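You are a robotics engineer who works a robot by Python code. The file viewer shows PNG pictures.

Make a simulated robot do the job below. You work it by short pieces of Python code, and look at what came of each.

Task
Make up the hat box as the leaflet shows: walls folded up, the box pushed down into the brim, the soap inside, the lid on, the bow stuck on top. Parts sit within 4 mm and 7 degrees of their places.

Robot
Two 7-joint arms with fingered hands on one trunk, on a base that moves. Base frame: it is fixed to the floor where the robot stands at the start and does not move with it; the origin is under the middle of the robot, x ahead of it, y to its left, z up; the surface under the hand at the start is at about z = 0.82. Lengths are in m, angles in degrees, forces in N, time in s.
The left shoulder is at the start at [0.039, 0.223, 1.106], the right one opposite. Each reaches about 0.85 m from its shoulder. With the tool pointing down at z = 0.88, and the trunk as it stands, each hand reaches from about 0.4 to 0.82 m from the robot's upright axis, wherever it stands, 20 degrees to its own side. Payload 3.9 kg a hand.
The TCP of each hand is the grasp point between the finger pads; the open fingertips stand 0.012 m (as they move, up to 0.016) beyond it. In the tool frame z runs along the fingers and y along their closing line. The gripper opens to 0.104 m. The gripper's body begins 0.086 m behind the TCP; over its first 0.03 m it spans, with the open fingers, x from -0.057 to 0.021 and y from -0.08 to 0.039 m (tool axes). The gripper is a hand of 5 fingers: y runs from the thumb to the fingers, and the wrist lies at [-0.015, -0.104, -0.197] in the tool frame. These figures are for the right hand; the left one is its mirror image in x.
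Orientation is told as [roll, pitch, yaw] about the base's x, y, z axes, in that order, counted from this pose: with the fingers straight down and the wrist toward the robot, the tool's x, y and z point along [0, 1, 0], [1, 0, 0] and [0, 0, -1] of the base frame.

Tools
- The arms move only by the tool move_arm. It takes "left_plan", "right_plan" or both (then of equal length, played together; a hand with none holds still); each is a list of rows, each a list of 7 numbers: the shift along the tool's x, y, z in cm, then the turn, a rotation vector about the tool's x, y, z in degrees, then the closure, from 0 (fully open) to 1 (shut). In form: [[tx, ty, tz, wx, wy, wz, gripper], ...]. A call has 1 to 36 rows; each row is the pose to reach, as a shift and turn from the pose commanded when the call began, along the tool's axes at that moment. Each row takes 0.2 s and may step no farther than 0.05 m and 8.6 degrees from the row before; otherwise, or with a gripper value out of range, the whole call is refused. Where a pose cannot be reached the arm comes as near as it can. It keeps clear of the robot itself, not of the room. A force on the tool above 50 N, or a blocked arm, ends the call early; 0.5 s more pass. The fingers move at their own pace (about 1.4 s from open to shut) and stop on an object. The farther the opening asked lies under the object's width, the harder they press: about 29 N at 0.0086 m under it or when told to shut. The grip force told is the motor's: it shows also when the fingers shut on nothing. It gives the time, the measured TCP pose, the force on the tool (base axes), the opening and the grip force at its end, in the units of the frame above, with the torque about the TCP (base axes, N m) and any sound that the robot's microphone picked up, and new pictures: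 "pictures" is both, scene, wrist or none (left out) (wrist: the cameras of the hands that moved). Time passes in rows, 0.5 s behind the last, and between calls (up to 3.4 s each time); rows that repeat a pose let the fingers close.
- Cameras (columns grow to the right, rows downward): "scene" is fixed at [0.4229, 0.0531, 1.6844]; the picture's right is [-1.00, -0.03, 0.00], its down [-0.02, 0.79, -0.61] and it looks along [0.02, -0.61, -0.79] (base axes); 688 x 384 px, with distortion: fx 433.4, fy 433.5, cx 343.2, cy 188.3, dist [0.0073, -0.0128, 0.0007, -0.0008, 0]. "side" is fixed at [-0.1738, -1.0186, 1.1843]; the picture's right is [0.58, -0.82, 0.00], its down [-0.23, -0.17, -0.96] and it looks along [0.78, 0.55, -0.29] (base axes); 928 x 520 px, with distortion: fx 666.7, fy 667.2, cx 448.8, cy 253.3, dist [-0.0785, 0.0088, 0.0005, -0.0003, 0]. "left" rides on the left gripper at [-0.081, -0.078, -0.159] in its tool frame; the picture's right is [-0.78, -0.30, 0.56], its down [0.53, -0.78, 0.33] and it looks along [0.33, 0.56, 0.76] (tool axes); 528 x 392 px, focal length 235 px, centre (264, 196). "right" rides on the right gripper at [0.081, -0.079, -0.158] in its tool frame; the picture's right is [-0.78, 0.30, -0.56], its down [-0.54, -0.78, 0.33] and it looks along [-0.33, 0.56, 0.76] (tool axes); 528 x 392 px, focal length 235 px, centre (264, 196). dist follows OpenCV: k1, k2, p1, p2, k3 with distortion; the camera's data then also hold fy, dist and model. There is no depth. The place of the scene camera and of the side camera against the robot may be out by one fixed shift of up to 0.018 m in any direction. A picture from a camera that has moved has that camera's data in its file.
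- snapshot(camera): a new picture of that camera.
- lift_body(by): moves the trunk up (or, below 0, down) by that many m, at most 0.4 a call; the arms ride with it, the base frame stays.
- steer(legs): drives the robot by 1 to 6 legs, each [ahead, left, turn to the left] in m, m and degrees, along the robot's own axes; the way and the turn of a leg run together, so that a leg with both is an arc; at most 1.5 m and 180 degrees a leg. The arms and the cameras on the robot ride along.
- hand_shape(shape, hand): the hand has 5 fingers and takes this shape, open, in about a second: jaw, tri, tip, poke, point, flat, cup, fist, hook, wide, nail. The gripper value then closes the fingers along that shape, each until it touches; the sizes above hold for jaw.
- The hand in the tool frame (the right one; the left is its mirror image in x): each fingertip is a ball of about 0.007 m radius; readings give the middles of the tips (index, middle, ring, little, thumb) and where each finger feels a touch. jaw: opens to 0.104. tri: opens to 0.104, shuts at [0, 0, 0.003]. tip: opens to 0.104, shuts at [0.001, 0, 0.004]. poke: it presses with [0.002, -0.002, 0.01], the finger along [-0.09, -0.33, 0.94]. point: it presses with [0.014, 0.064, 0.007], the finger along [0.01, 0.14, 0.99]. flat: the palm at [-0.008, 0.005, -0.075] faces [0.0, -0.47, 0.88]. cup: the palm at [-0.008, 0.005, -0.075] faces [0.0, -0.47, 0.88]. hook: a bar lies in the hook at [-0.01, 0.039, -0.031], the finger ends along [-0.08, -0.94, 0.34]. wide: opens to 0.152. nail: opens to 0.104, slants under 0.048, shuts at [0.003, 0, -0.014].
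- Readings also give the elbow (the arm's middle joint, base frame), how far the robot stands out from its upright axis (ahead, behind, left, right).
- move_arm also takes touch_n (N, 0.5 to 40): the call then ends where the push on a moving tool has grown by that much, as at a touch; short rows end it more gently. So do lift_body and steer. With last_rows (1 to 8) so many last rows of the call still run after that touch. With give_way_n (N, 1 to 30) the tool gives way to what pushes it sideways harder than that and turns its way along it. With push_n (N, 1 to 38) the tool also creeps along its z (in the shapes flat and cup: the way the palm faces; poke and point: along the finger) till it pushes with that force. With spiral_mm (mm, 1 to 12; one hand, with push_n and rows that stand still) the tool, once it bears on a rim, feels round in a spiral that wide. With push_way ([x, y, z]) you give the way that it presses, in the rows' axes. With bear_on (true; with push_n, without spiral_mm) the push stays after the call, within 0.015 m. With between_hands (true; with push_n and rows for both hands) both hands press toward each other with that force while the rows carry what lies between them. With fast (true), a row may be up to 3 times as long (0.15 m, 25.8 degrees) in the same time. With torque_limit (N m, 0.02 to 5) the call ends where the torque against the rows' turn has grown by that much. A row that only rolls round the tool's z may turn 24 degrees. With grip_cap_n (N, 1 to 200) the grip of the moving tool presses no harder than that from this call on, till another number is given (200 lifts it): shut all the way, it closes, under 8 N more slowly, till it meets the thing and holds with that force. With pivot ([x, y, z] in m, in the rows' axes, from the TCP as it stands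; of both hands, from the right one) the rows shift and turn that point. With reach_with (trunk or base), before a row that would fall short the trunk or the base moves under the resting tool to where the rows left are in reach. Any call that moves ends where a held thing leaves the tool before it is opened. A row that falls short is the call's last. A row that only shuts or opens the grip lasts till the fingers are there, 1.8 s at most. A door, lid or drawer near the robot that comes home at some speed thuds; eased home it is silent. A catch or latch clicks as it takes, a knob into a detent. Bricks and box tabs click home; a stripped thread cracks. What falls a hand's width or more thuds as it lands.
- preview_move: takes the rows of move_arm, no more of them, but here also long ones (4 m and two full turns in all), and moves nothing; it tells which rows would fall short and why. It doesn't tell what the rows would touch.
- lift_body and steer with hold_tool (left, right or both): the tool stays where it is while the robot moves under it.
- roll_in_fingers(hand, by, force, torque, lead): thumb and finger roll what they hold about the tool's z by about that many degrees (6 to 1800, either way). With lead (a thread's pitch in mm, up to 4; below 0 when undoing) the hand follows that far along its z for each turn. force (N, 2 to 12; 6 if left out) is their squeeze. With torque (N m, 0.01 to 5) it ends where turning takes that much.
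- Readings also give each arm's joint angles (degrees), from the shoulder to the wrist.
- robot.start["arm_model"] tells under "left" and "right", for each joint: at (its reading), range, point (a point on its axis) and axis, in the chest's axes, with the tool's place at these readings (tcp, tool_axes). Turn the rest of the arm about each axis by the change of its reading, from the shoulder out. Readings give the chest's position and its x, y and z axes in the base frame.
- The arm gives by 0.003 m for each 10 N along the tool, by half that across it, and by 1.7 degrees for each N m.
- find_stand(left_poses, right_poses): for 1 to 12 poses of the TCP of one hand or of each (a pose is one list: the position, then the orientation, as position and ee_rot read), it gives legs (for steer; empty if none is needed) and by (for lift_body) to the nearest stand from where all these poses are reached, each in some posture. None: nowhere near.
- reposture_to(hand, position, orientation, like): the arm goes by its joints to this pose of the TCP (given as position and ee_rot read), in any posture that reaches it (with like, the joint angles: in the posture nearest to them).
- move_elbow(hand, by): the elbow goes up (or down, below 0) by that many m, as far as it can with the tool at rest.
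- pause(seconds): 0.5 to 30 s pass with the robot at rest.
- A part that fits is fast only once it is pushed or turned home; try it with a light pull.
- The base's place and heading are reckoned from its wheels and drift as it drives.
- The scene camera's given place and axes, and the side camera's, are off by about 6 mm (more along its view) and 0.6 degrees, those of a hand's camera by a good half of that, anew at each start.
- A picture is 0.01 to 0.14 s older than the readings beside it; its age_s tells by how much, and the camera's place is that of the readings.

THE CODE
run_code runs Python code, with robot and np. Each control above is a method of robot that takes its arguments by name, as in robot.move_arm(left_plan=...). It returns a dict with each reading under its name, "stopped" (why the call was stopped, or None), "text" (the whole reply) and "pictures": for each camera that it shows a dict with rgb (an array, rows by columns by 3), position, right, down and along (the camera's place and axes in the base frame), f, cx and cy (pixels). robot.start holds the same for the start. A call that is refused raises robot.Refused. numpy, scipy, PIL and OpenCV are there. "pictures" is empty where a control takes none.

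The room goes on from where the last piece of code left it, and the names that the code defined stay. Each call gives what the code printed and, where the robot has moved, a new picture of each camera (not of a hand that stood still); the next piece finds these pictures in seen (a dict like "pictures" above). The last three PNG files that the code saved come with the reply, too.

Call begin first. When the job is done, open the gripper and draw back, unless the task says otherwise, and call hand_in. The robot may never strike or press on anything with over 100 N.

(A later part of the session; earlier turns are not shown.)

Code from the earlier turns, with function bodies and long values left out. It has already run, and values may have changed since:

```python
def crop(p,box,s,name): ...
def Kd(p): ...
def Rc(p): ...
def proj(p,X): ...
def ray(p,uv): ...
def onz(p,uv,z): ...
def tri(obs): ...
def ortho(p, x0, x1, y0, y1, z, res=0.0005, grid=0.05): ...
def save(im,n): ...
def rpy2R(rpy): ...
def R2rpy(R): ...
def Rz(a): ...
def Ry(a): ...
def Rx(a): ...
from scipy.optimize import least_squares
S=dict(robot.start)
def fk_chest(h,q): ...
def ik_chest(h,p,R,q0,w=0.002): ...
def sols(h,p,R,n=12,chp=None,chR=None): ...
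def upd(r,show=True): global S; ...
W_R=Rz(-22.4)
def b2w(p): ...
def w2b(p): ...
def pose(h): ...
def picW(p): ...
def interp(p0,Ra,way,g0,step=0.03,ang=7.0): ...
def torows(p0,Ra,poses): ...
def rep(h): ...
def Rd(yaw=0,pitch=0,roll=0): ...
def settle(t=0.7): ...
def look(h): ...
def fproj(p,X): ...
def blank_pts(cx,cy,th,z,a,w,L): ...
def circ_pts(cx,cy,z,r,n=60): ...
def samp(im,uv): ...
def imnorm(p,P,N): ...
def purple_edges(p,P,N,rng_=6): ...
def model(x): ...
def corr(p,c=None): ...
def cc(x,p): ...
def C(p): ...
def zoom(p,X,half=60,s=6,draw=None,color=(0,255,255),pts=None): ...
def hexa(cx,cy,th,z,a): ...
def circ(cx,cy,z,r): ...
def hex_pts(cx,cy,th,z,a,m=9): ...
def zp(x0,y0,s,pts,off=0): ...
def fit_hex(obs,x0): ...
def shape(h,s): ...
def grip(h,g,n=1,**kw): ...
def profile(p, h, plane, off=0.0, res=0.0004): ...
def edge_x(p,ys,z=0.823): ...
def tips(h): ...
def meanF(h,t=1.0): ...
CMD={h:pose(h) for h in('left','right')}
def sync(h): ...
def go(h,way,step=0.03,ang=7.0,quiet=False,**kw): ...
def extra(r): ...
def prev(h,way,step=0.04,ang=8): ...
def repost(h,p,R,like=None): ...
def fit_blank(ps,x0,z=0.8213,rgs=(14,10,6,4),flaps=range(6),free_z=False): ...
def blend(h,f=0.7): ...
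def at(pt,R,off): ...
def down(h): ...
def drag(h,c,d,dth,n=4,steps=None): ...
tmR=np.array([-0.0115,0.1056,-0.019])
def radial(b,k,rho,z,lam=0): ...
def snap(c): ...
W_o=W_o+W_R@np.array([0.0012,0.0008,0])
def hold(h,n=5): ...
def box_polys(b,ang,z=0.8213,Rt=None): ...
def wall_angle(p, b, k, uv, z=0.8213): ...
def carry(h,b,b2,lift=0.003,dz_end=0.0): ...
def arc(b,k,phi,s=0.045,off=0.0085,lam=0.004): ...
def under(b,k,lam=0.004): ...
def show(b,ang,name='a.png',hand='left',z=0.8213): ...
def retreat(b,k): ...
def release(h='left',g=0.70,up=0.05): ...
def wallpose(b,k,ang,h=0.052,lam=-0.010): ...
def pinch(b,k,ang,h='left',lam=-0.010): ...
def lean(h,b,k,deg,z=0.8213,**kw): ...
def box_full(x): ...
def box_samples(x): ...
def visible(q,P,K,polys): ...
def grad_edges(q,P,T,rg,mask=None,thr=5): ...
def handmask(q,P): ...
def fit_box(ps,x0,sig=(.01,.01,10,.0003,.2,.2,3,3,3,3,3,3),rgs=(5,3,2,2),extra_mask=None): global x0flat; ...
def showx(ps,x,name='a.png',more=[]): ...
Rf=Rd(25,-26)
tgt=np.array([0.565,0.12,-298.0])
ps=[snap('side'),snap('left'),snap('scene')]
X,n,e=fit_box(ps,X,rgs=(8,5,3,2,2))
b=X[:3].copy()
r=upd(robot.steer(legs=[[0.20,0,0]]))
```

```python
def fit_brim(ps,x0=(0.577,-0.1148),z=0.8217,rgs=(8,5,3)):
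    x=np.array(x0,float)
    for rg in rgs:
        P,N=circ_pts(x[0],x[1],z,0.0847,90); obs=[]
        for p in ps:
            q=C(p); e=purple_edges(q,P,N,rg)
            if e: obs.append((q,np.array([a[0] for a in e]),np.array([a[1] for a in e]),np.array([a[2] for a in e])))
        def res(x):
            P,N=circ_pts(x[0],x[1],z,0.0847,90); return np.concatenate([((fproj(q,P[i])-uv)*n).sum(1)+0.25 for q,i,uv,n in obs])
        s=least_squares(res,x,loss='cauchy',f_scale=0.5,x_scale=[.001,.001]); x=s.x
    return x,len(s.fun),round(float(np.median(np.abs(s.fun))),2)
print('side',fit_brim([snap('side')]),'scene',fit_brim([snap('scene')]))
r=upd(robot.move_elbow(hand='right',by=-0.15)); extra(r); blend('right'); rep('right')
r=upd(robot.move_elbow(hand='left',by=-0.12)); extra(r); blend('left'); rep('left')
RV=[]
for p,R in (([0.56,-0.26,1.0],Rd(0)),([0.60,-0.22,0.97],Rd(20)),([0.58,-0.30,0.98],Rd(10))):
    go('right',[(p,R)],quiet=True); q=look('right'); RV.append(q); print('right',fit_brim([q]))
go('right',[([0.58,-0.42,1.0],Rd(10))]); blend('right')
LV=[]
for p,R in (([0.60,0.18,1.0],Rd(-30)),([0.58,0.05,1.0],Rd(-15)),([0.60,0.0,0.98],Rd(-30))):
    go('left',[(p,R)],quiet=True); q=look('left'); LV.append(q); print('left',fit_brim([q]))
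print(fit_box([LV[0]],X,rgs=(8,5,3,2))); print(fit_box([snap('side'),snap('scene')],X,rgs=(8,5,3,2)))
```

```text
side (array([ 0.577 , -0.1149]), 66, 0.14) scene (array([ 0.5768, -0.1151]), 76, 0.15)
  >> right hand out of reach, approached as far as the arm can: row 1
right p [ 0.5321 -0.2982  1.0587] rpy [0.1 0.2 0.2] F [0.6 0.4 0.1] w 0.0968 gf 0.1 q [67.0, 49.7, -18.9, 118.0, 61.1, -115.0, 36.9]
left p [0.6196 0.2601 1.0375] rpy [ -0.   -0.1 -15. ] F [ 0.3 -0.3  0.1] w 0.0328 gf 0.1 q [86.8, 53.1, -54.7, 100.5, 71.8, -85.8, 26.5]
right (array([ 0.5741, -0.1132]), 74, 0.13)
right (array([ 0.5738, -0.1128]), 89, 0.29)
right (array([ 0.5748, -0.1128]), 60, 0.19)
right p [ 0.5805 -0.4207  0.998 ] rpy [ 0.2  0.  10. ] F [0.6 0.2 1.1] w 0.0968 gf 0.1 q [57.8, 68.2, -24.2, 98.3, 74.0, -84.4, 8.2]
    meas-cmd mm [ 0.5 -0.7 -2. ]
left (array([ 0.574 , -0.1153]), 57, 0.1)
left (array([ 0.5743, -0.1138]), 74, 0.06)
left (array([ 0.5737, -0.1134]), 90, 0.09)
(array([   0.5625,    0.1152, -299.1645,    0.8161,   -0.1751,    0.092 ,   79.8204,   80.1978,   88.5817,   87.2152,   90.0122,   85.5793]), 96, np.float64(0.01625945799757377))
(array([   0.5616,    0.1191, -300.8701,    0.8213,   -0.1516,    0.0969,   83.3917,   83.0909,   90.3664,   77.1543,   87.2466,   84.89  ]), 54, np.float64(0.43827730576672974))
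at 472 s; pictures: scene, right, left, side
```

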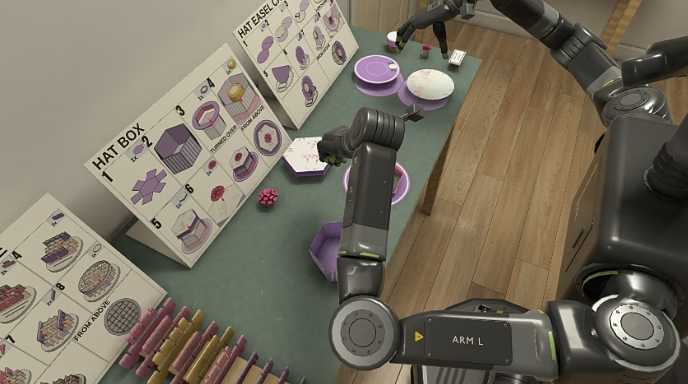

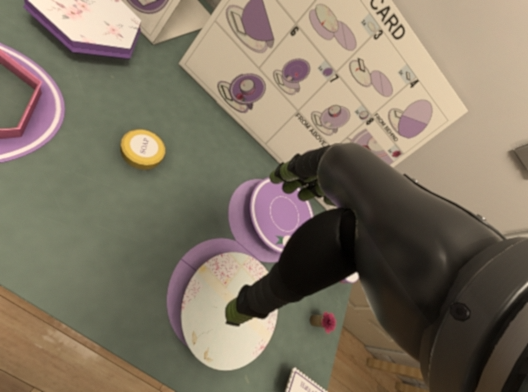

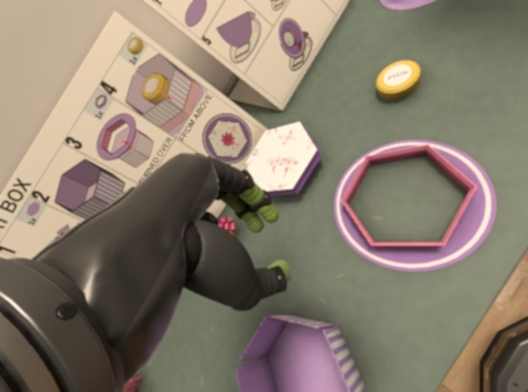

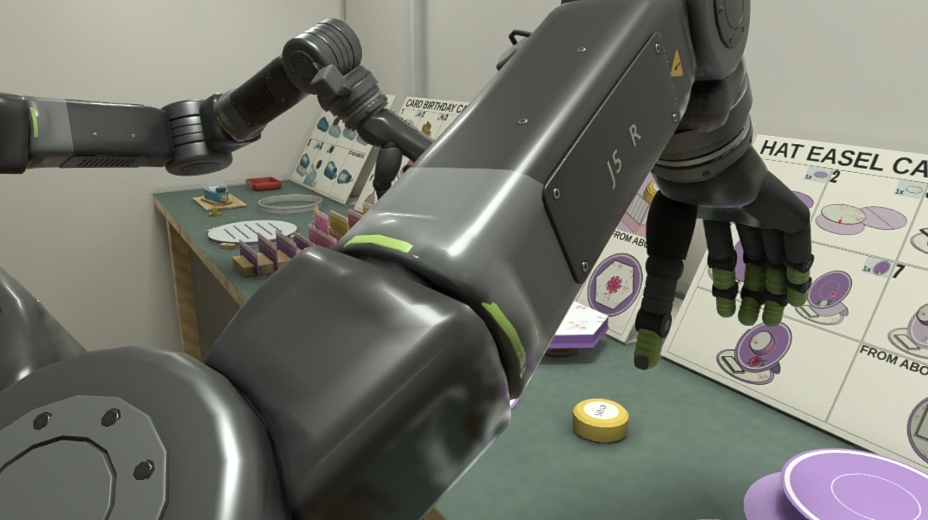

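```python
dW=np.array([-0.0029,0.0013,0]); W_o=W_o+W_R@dW
for q in RV+LV: q['position']=q['position']-dW
for h in CMD: CMD[h]=(CMD[h][0]-dW,CMD[h][1])
go('right',[([0.57,-0.33,1.03],Rd(10))],quiet=True)
r=upd(robot.move_elbow(hand='right',by=0.28)); extra(r); blend('right'); rep('right'); print(b2w(S['right_elbow']))
go('left',[([0.57,0.22,0.99],Rd(-25))]); pl=look('left'); blend('left')
ps=[snap('side'),pl,snap('scene')]; X,n,e=fit_box(ps,X,rgs=(8,5,3,2,2)); print(X,n,e); b=X[:3].copy()
showx(ps[:2],X,'a.png')
```

```text
>> right hand out of reach, approached as far as the arm can: row 1
right p [ 0.5707 -0.3309  1.0287] rpy [ 0.2  0.  10. ] F [1.1 0.2 0.7] w 0.0968 gf 0.1 q [157.3, 62.9, -145.1, 109.1, 96.6, -52.1, 29.2]
[ 0.2081 -0.5125  1.2434]
left p [0.5705 0.2176 0.9878] rpy [ -0.2   0.4 -25.2] F [ 0.3 -0.3  0. ] w 0.0328 gf 0.0 q [78.4, 56.6, -53.6, 113.5, 73.2, -80.9, 26.3]
    meas-cmd mm [ 0.5 -2.4 -2.2]
[   0.563     0.1211 -299.2156    0.8216   -0.0921   -0.0005   84.4669   85.743    90.7316   84.7007   86.4242   85.0319] 166 0.1932225069846336
at 483 s; pictures: scene, right, left, side, a.png
```

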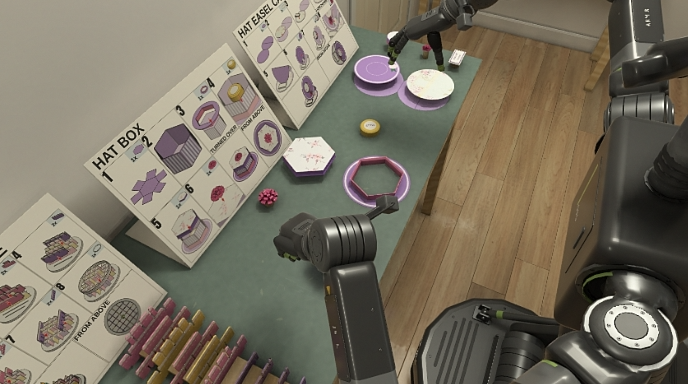

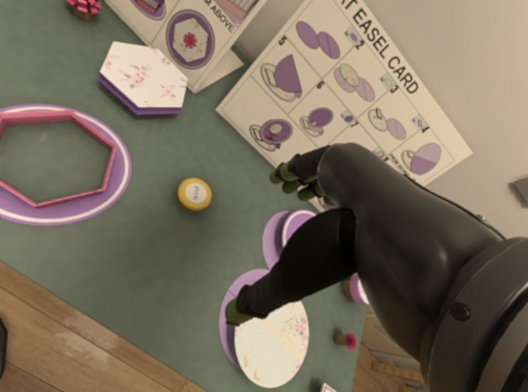

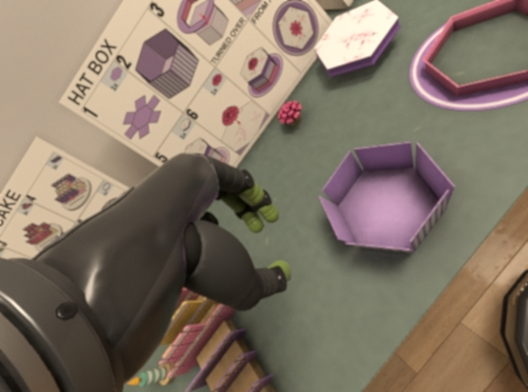

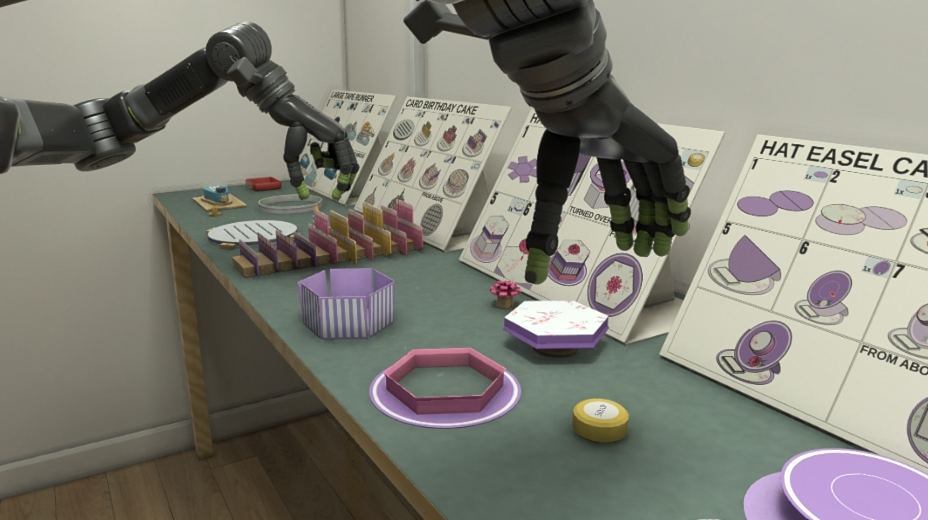

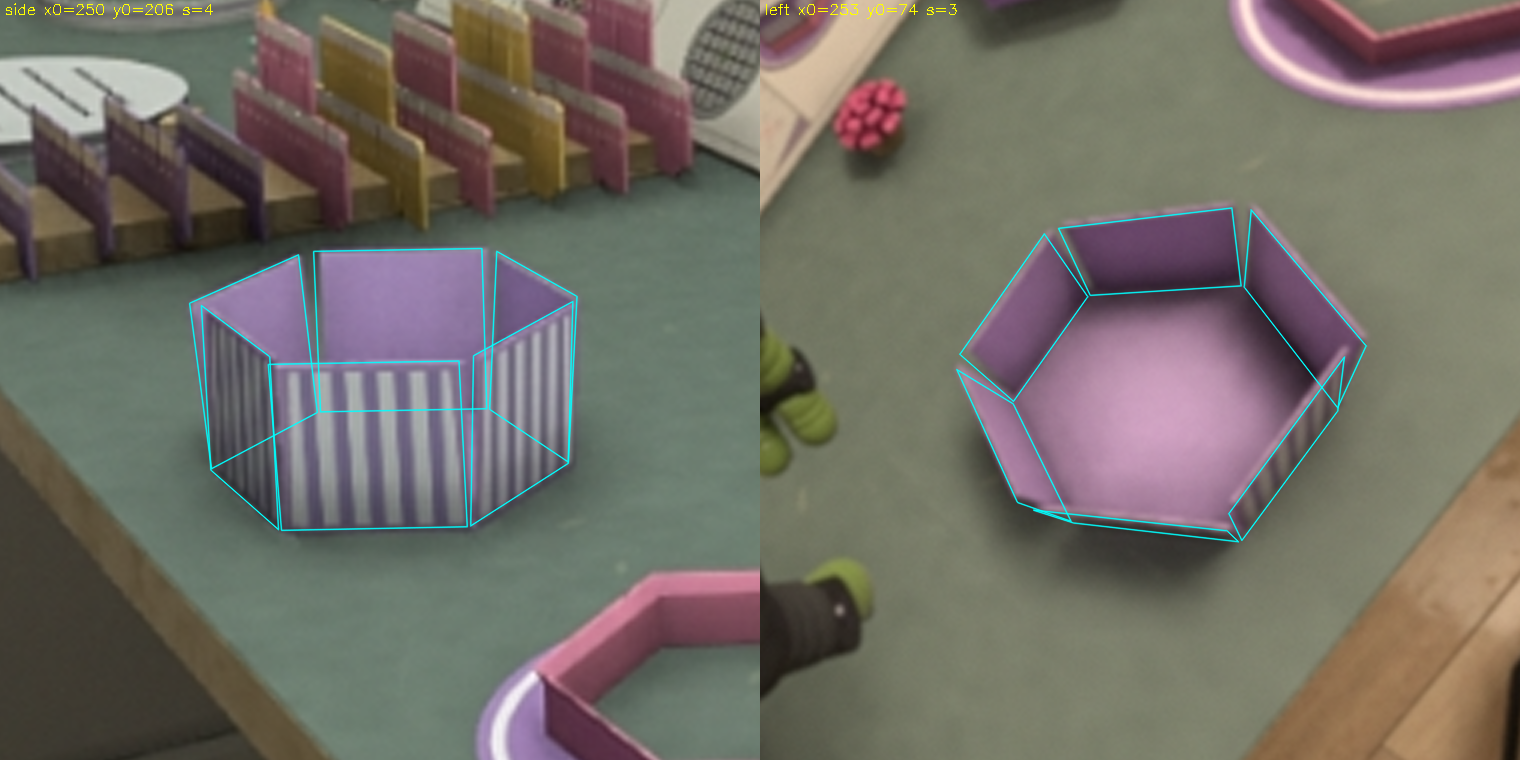

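```python
if pinch(b,1,86.5,lam=0.0):
    p,R=CMD['left']; go('left',[(p+[0,0,0.04],None)],step=0.005); settle(1)
    X0=X.copy(); X0[3]+=0.038
    ps=[snap('side'),snap('left'),snap('scene')]
    X,n,e=fit_box(ps,X0,sig=(.01,.01,10,.006,4,4,1,4,1,1,1,1),rgs=(10,8,5,3,2,2)); print(X,n,e)
    showx(ps[:2],X,'a.png')
```

```text
left p [0.532  0.1698 0.8724] rpy [ -0.4  -5.3 -59.3] F [ 0.5 -0.4  0.5] w 0.0328 gf 0.0 q [61.0, 58.8, -56.3, 114.0, 84.3, -58.1, -12.3]
    meas-cmd mm [-1.7 -0.6 -0.8]
  >> left_mean force: [-0.13, 0.15, -0.1] | right_mean force: [-0.01, -0.07, 0.15]
  >> left_mean force: [0.22, 0.08, 0.01] | left_touch: [[-0.0078, 0.0008, 0.0049], [0.0087, -0.0003, 0.0033], -, -, [-0.0005, 0.0, 0.0027]] | right_mean force: [-0.1, -0.03, 0.11]
left p [0.532  0.1698 0.8727] rpy [ -0.3  -5.4 -59.4] F [-0.1  0.6 -0.8] w 0.0001 gf 12.4 q [61.0, 58.9, -56.3, 114.1, 84.3, -58.1, -12.3]
  >> left_touch: [[-0.0086, 0.0012, 0.0025], [0.0084, -0.0005, 0.0031], -, -, [0.0001, -0.0004, 0.003]]
left p [0.535  0.1687 0.9155] rpy [ -0.3  -5.4 -59.4] F [ 0.  -0.6  0.4] w 0.0001 gf 12.3 q [65.5, 58.5, -53.9, 114.4, 87.4, -63.2, -10.5]
    meas-cmd mm [ 1.3 -1.6  2.3]
[   0.5598    0.1249 -299.5544    0.8617    3.6068   -0.4677  103.0854   89.21    104.0749   96.49     99.3193   85.0436] 118 0.6092454304830592
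at 497 s; pictures: scene, left, side, a.png
```

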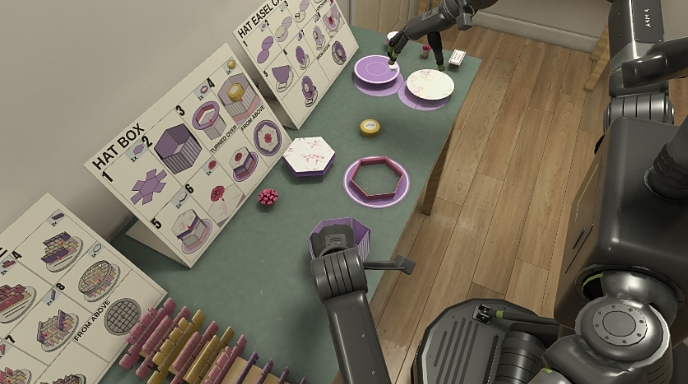

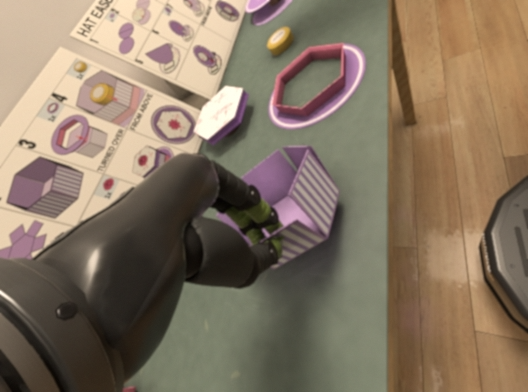

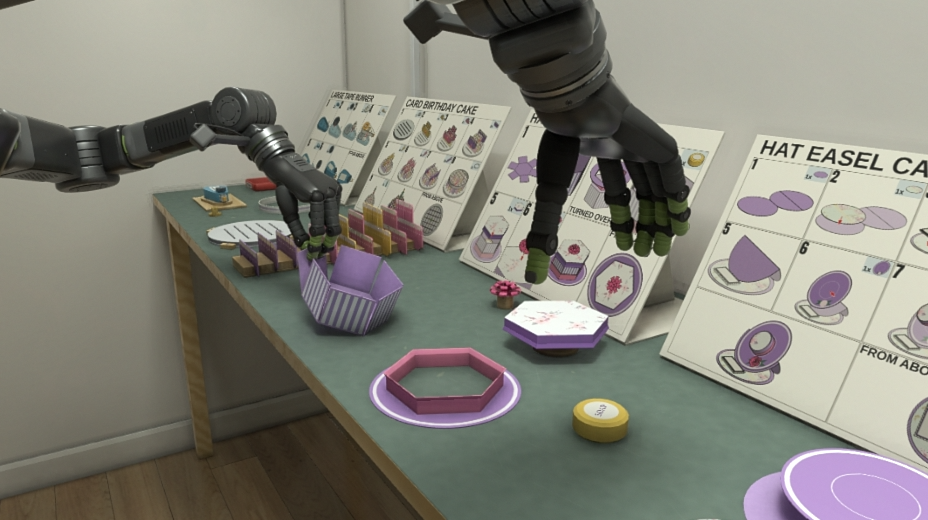

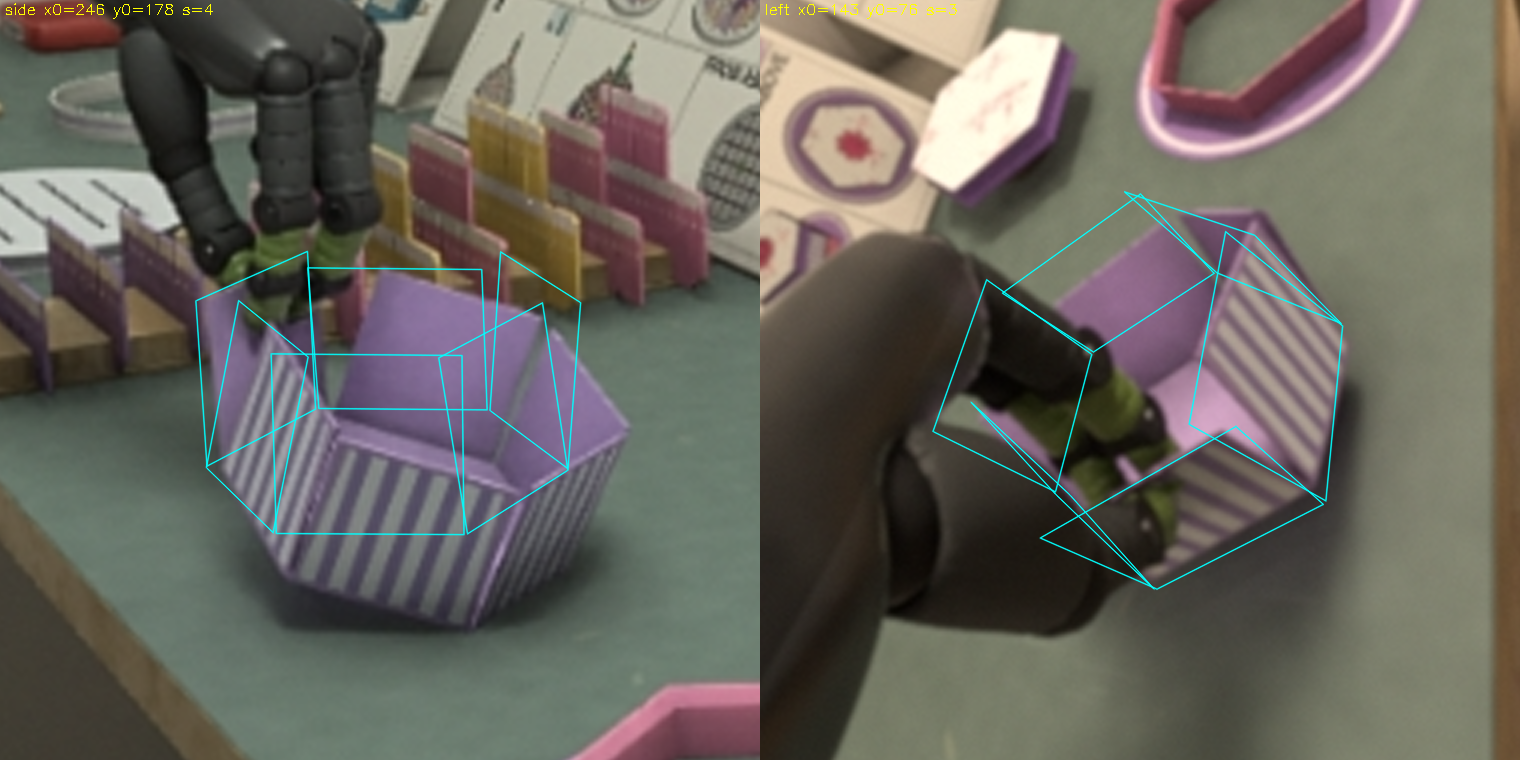

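```python
p,R=CMD['left']; go('left',[(p+[0,0,-0.0405],None)],step=0.004,touch_n=4); settle(1)
ps=[snap('side'),snap('left'),snap('scene')]
X0[3]=0.8216
X,n,e=fit_box(ps,X0,sig=(.01,.01,10,.001,1,1,2,4,2,2,2,2),rgs=(8,5,3,2,2)); print(X,n,e)
showx(ps[:2],X,'a.png')
release(up=0.08)
ps=[snap('side'),snap('left'),snap('scene')]
X[3:6]=[0.8216,0,0]; X,n,e=fit_box(ps,X,sig=(.01,.01,10,.0003,.2,.2,2,8,2,2,2,2),rgs=(8,5,3,2,2)); print(X,n,e); b=X[:3].copy()
showx(ps[:2],X,'b.png')
```

```text
>> left_touch: [[-0.0099, 0.001, 0.0031], [0.0084, -0.0004, 0.0033], -, -, [0.0002, -0.0015, 0.0037]]
left p [0.5337 0.1696 0.8716] rpy [ -0.3  -5.4 -59.4] F [ 0.7 -0.  -0.1] w 0.0001 gf 12.2 q [60.4, 58.6, -55.6, 114.0, 84.0, -58.4, -12.5]
    meas-cmd mm [-0.  -0.8 -1.1]
[   0.5613    0.1232 -297.6892    0.8228    1.5379    0.9083   87.39     85.0777   91.8107   87.8147   89.1579   87.3586] 154 0.27115075655680376
  >> left_mean force: [-0.14, 0.12, 0.04] | right_mean force: [-0.05, -0.17, 0.18]
[   0.5649    0.1252 -298.5459    0.8218   -0.1639    0.0156   85.2263   85.8868   89.2338   83.6521   86.2671   86.6661] 165 0.25200721880628435
at 509 s; pictures: scene, left, side, a.png, b.png
```

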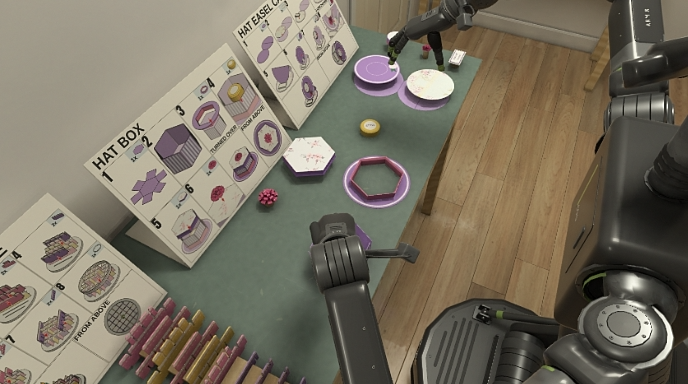

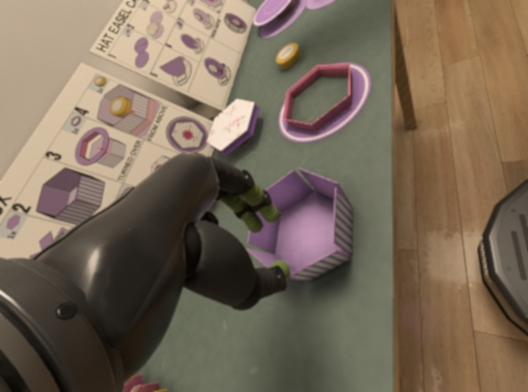

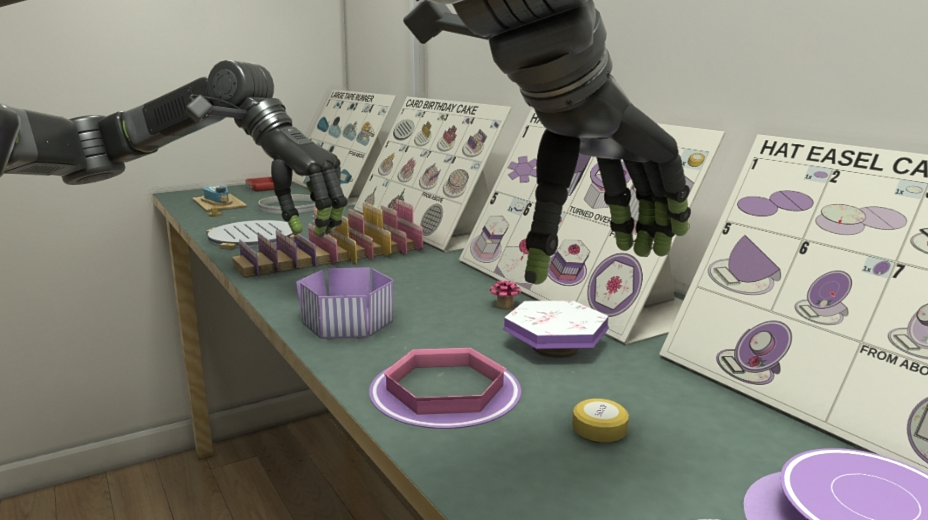

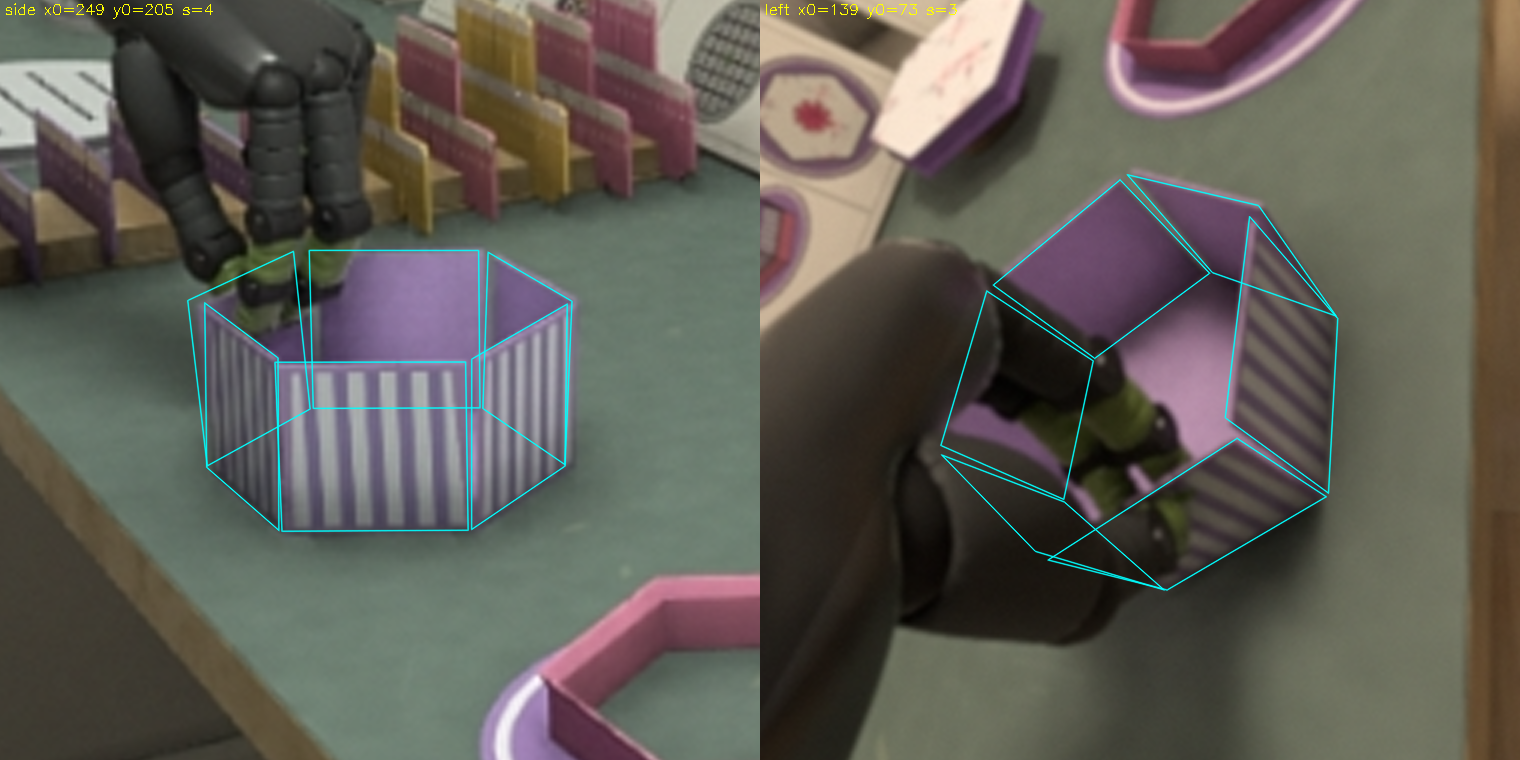

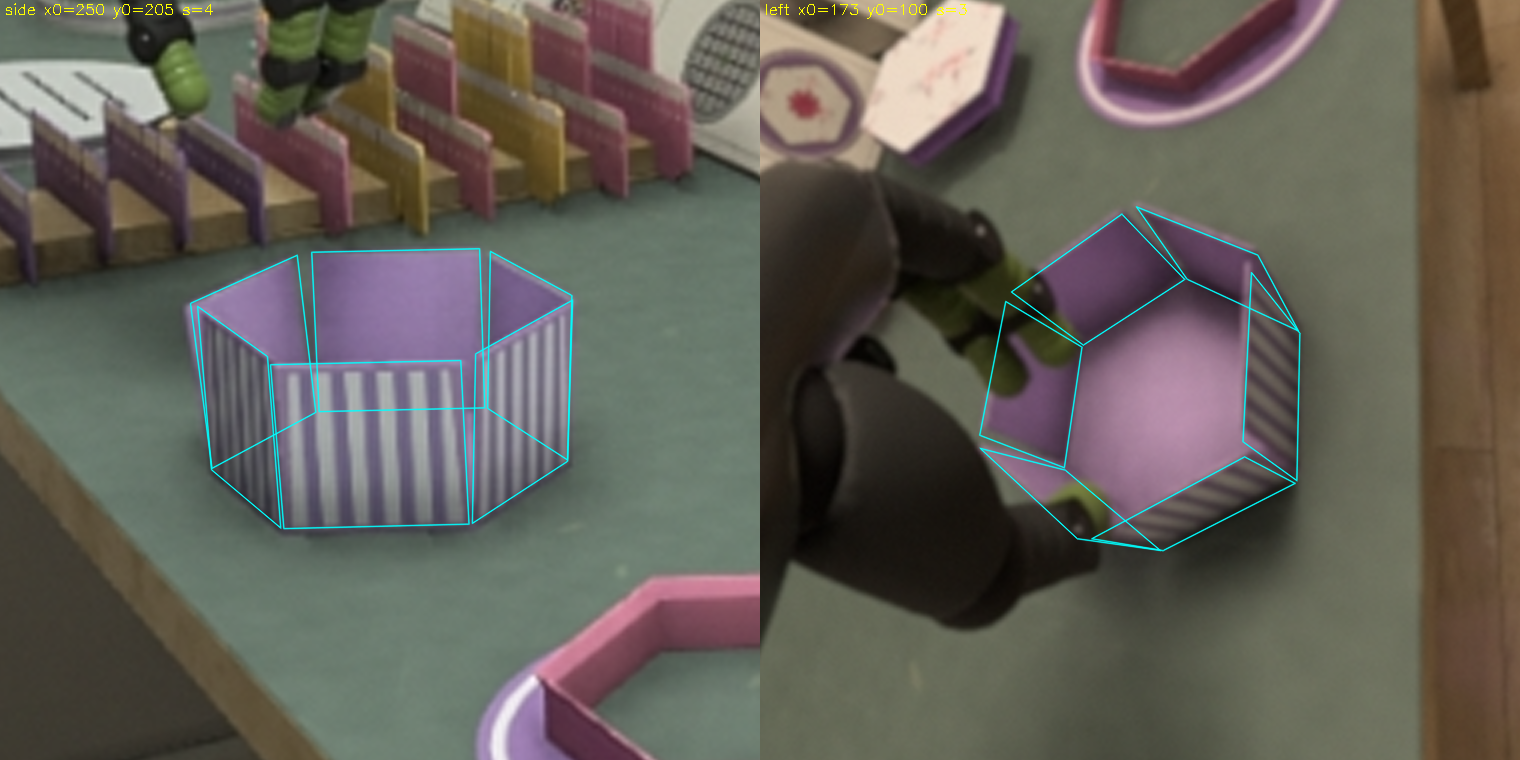

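```python
go('left',[([0.57,0.22,0.99],Rd(-25))],quiet=True); pl=look('left'); blend('left')
ps=[snap('side'),pl,snap('scene')]; X,n,e=fit_box(ps,X,rgs=(5,3,2,2)); print(X,n,e); b=X[:3].copy()
p=radial(b,1.5,0.062,0.8213+0.050); R=Rd(b[2]+90-180+360,-2); up=np.array([0,0,1.])
grip('left',0.62)
go('left',[(p+0.05*up,R)],quiet=True); blend('left'); go('left',[(p+0.025*up,R)],step=0.01,quiet=True); blend('left')
r=go('left',[(p,R)],step=0.005,touch_n=3); settle(); rep('left'); print(p)
ps=[snap('side'),snap('left')]; showx(ps,X,'a.png')
```

```text
[   0.5627    0.1237 -297.9617    0.8221   -0.1957    0.0224   84.9027   85.7366   90.4433   84.5334   86.3482   85.4975] 164 0.23200912280278574
  >> left_mean force: [-0.18, -0.28, 0.33] | right_mean force: [0.06, 0.09, 0.07]
left p [0.5072 0.1541 0.8699] rpy [ -0.3  -2.  -28. ] F [-0.2  0.2  0.9] w 0.0402 gf 0.2 q [63.6, 57.0, -63.0, 129.9, 51.5, -70.0, 41.8]
    meas-cmd mm [-0.8  1.3 -1.4]
left p [0.5072 0.154  0.8698] rpy [ -0.3  -2.  -28. ] F [ 1.  -1.7  0. ] w 0.0402 gf 0.1 q [63.6, 57.0, -63.0, 129.8, 51.5, -70.0, 41.9]
[0.508  0.1528 0.8713]
at 521 s; pictures: scene, left, side, a.png
```

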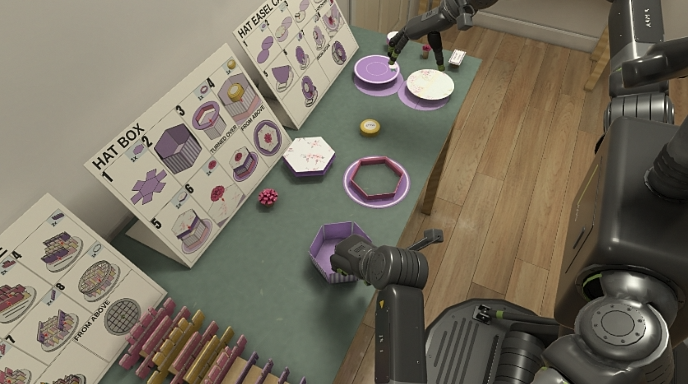

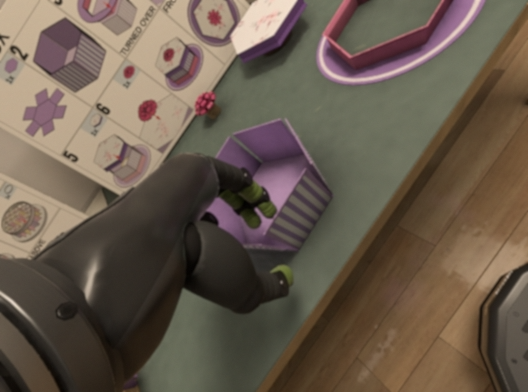

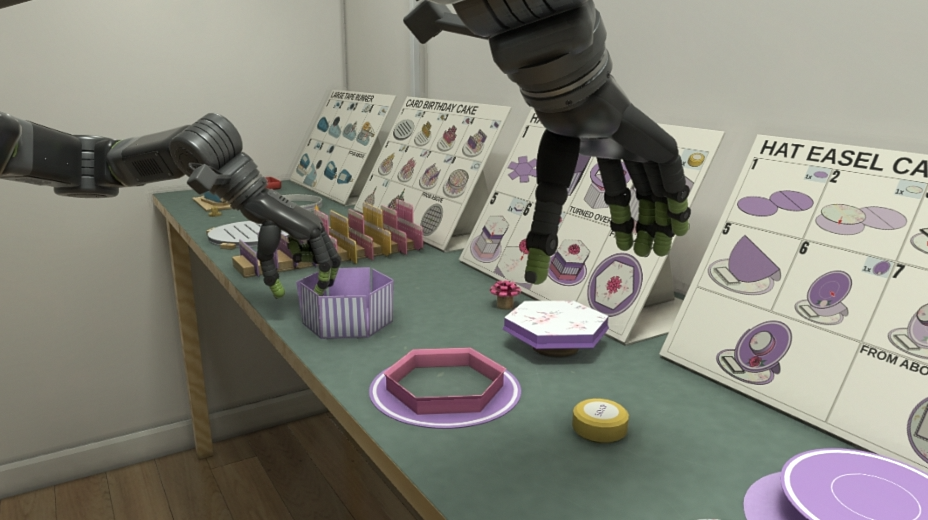

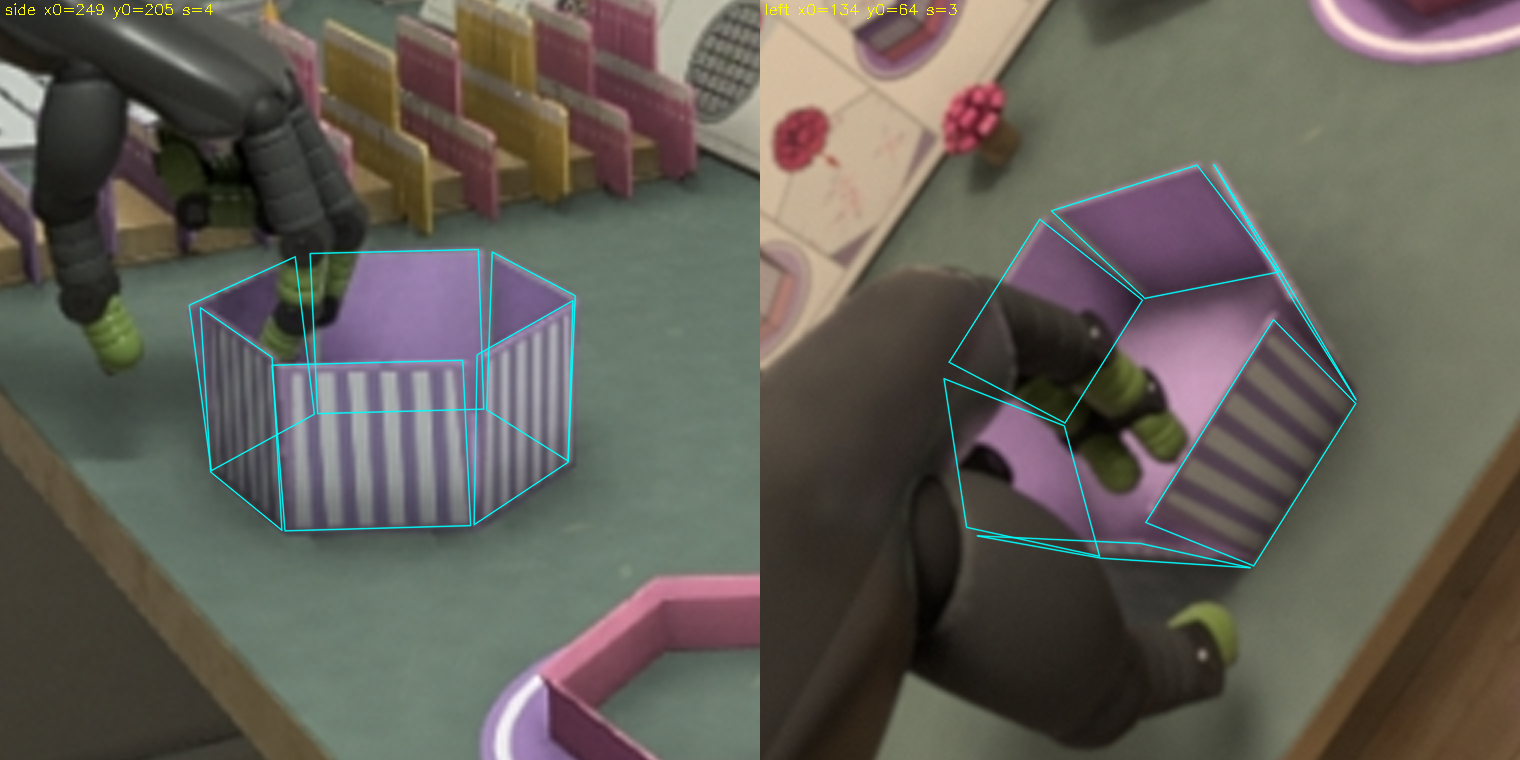

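```python
grip('left',0.76,grip_cap_n=7); grip('left',1.0,4,grip_cap_n=7); settle(); rep('left'); print(S['left_fingertips'])
ps=[snap('side'),snap('left'),snap('scene')]
X,n,e=fit_box(ps,X,sig=(.01,.01,10,.001,1,1,1,5,5,1,1,1),rgs=(8,5,3,2,2)); print(X,n,e)
showx(ps[:2],X,'a.png')
```

```text
>> left_mean force: [-0.22, -0.04, 0.24] | right_mean force: [0.08, 0.29, -0.08]
  >> left_mean force: [0.22, 0.13, -0.03] | left_touch: [-, [0.0048, -0.0016, 0.0032], -, -, -] | right_mean force: [-0.05, 0.01, -0.07]
left p [0.5072 0.154  0.8698] rpy [ -0.3  -2.  -28. ] F [ 1.2 -0.2  0.2] w 0.0 gf 5.7 q [63.6, 57.0, -63.0, 129.8, 51.5, -70.0, 41.9]
[[-0.0085, 0.0003, 0.0042], [0.009, 0.0022, 0.004], [0.025, -0.0052, -0.0643], [0.0371, -0.0059, -0.0691], [0.0, -0.0075, 0.0021]]
[   0.5624    0.1303 -291.1977    0.8273   -0.1581    4.1761   84.8283   88.2071   82.4863   90.3934   86.3482   85.2648] 67 0.5490795463105483
at 528 s; pictures: scene, left, side, a.png
```

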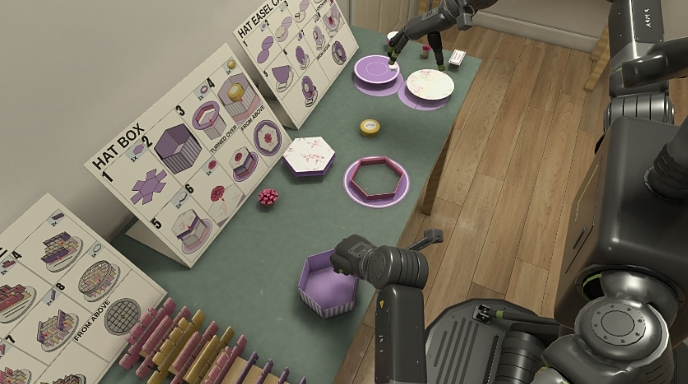

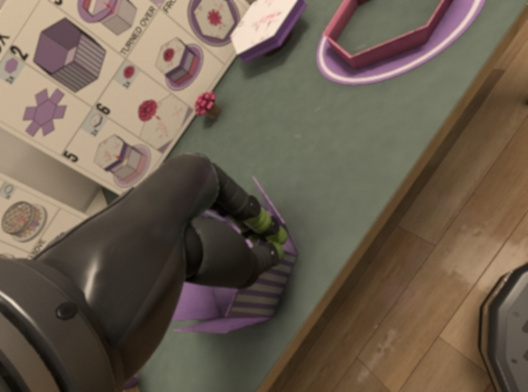

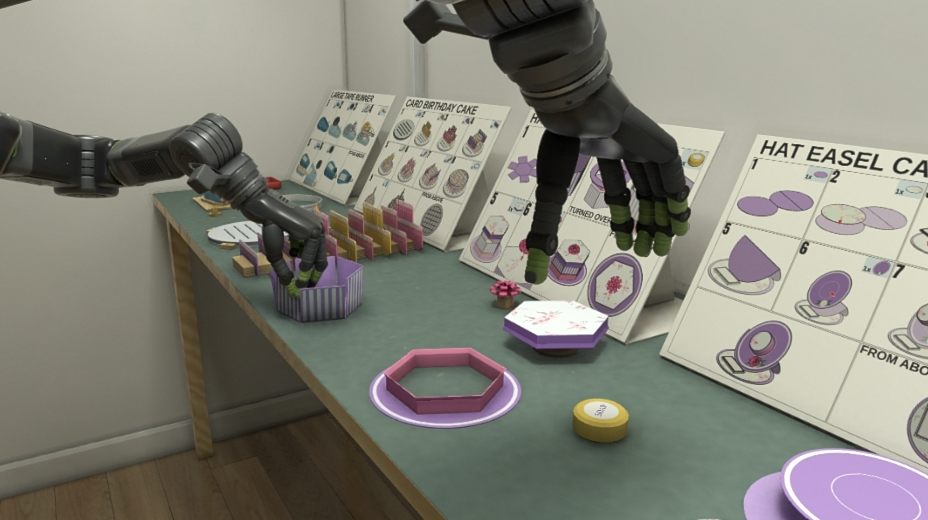

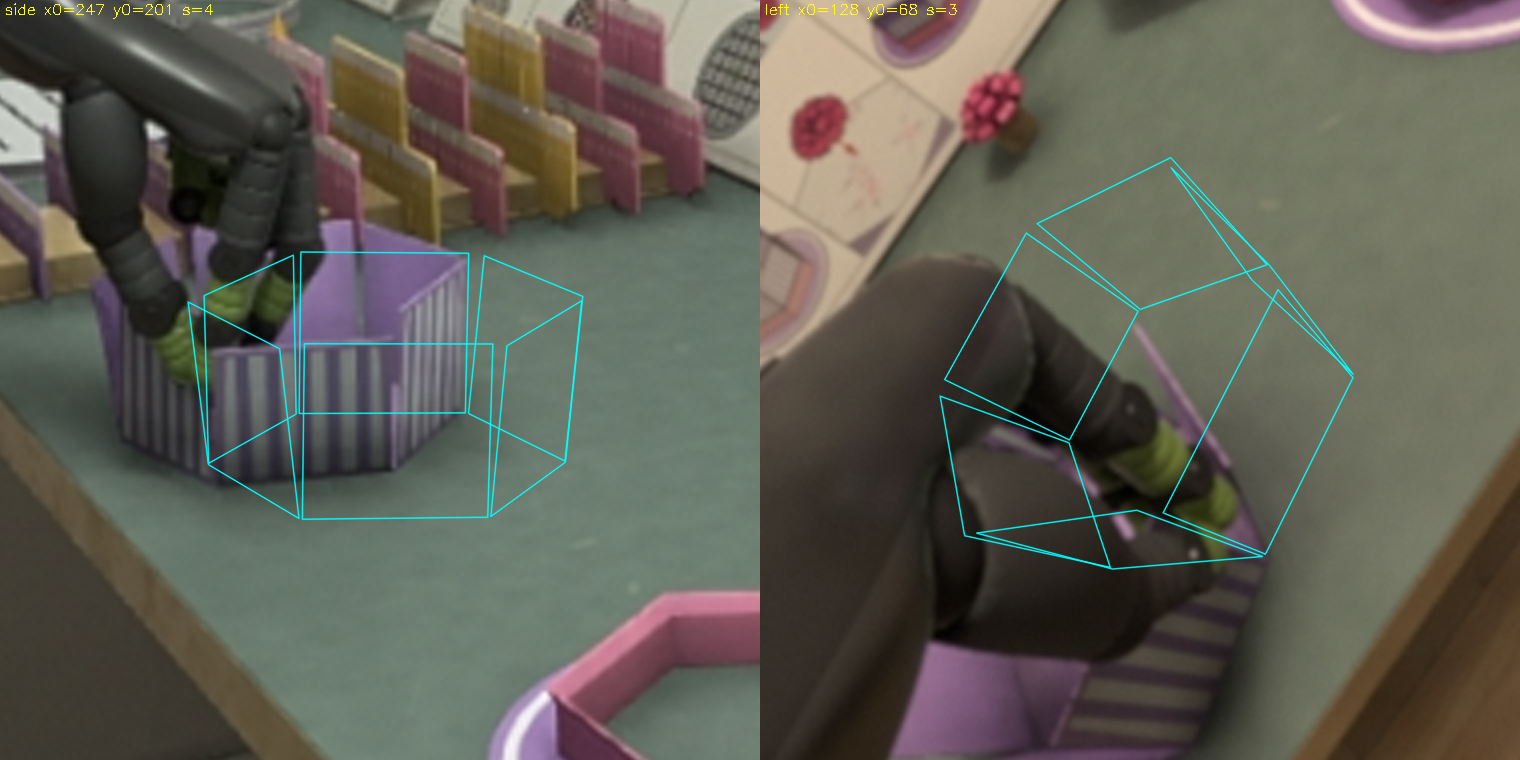

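```python
grip('left',0.85,grip_cap_n=12); settle(0.5)
p,R=CMD['left']; go('left',[(p+[0,0,0.03],None)],step=0.004,touch_n=3); go('left',[(p+[0,0,0.10],None)],quiet=True)
go('left',[([0.55,0.29,1.0],Rd(-25))],quiet=True); pl=look('left'); blend('left')
psd=snap('side'); psc=snap('scene')
save(np.hstack([zoom(psd,[0.545,0.2,0.85],95,4),zoom(pl,[0.545,0.2,0.85],95,4)]),'a.png')
```

```text
>> left_mean force: [0.04, -0.23, 0.03] | right_mean force: [0.04, 0.06, 0.09]
left p [0.5064 0.1551 0.9003] rpy [ -0.2  -2.  -28. ] F [ 0.2 -0.1  0.3] w 0.0153 gf 0.1 q [67.3, 56.9, -60.5, 130.5, 56.6, -73.5, 41.4]
    meas-cmd mm [-1.6  2.3 -1. ]
at 538 s; pictures: scene, left, side, a.png
```

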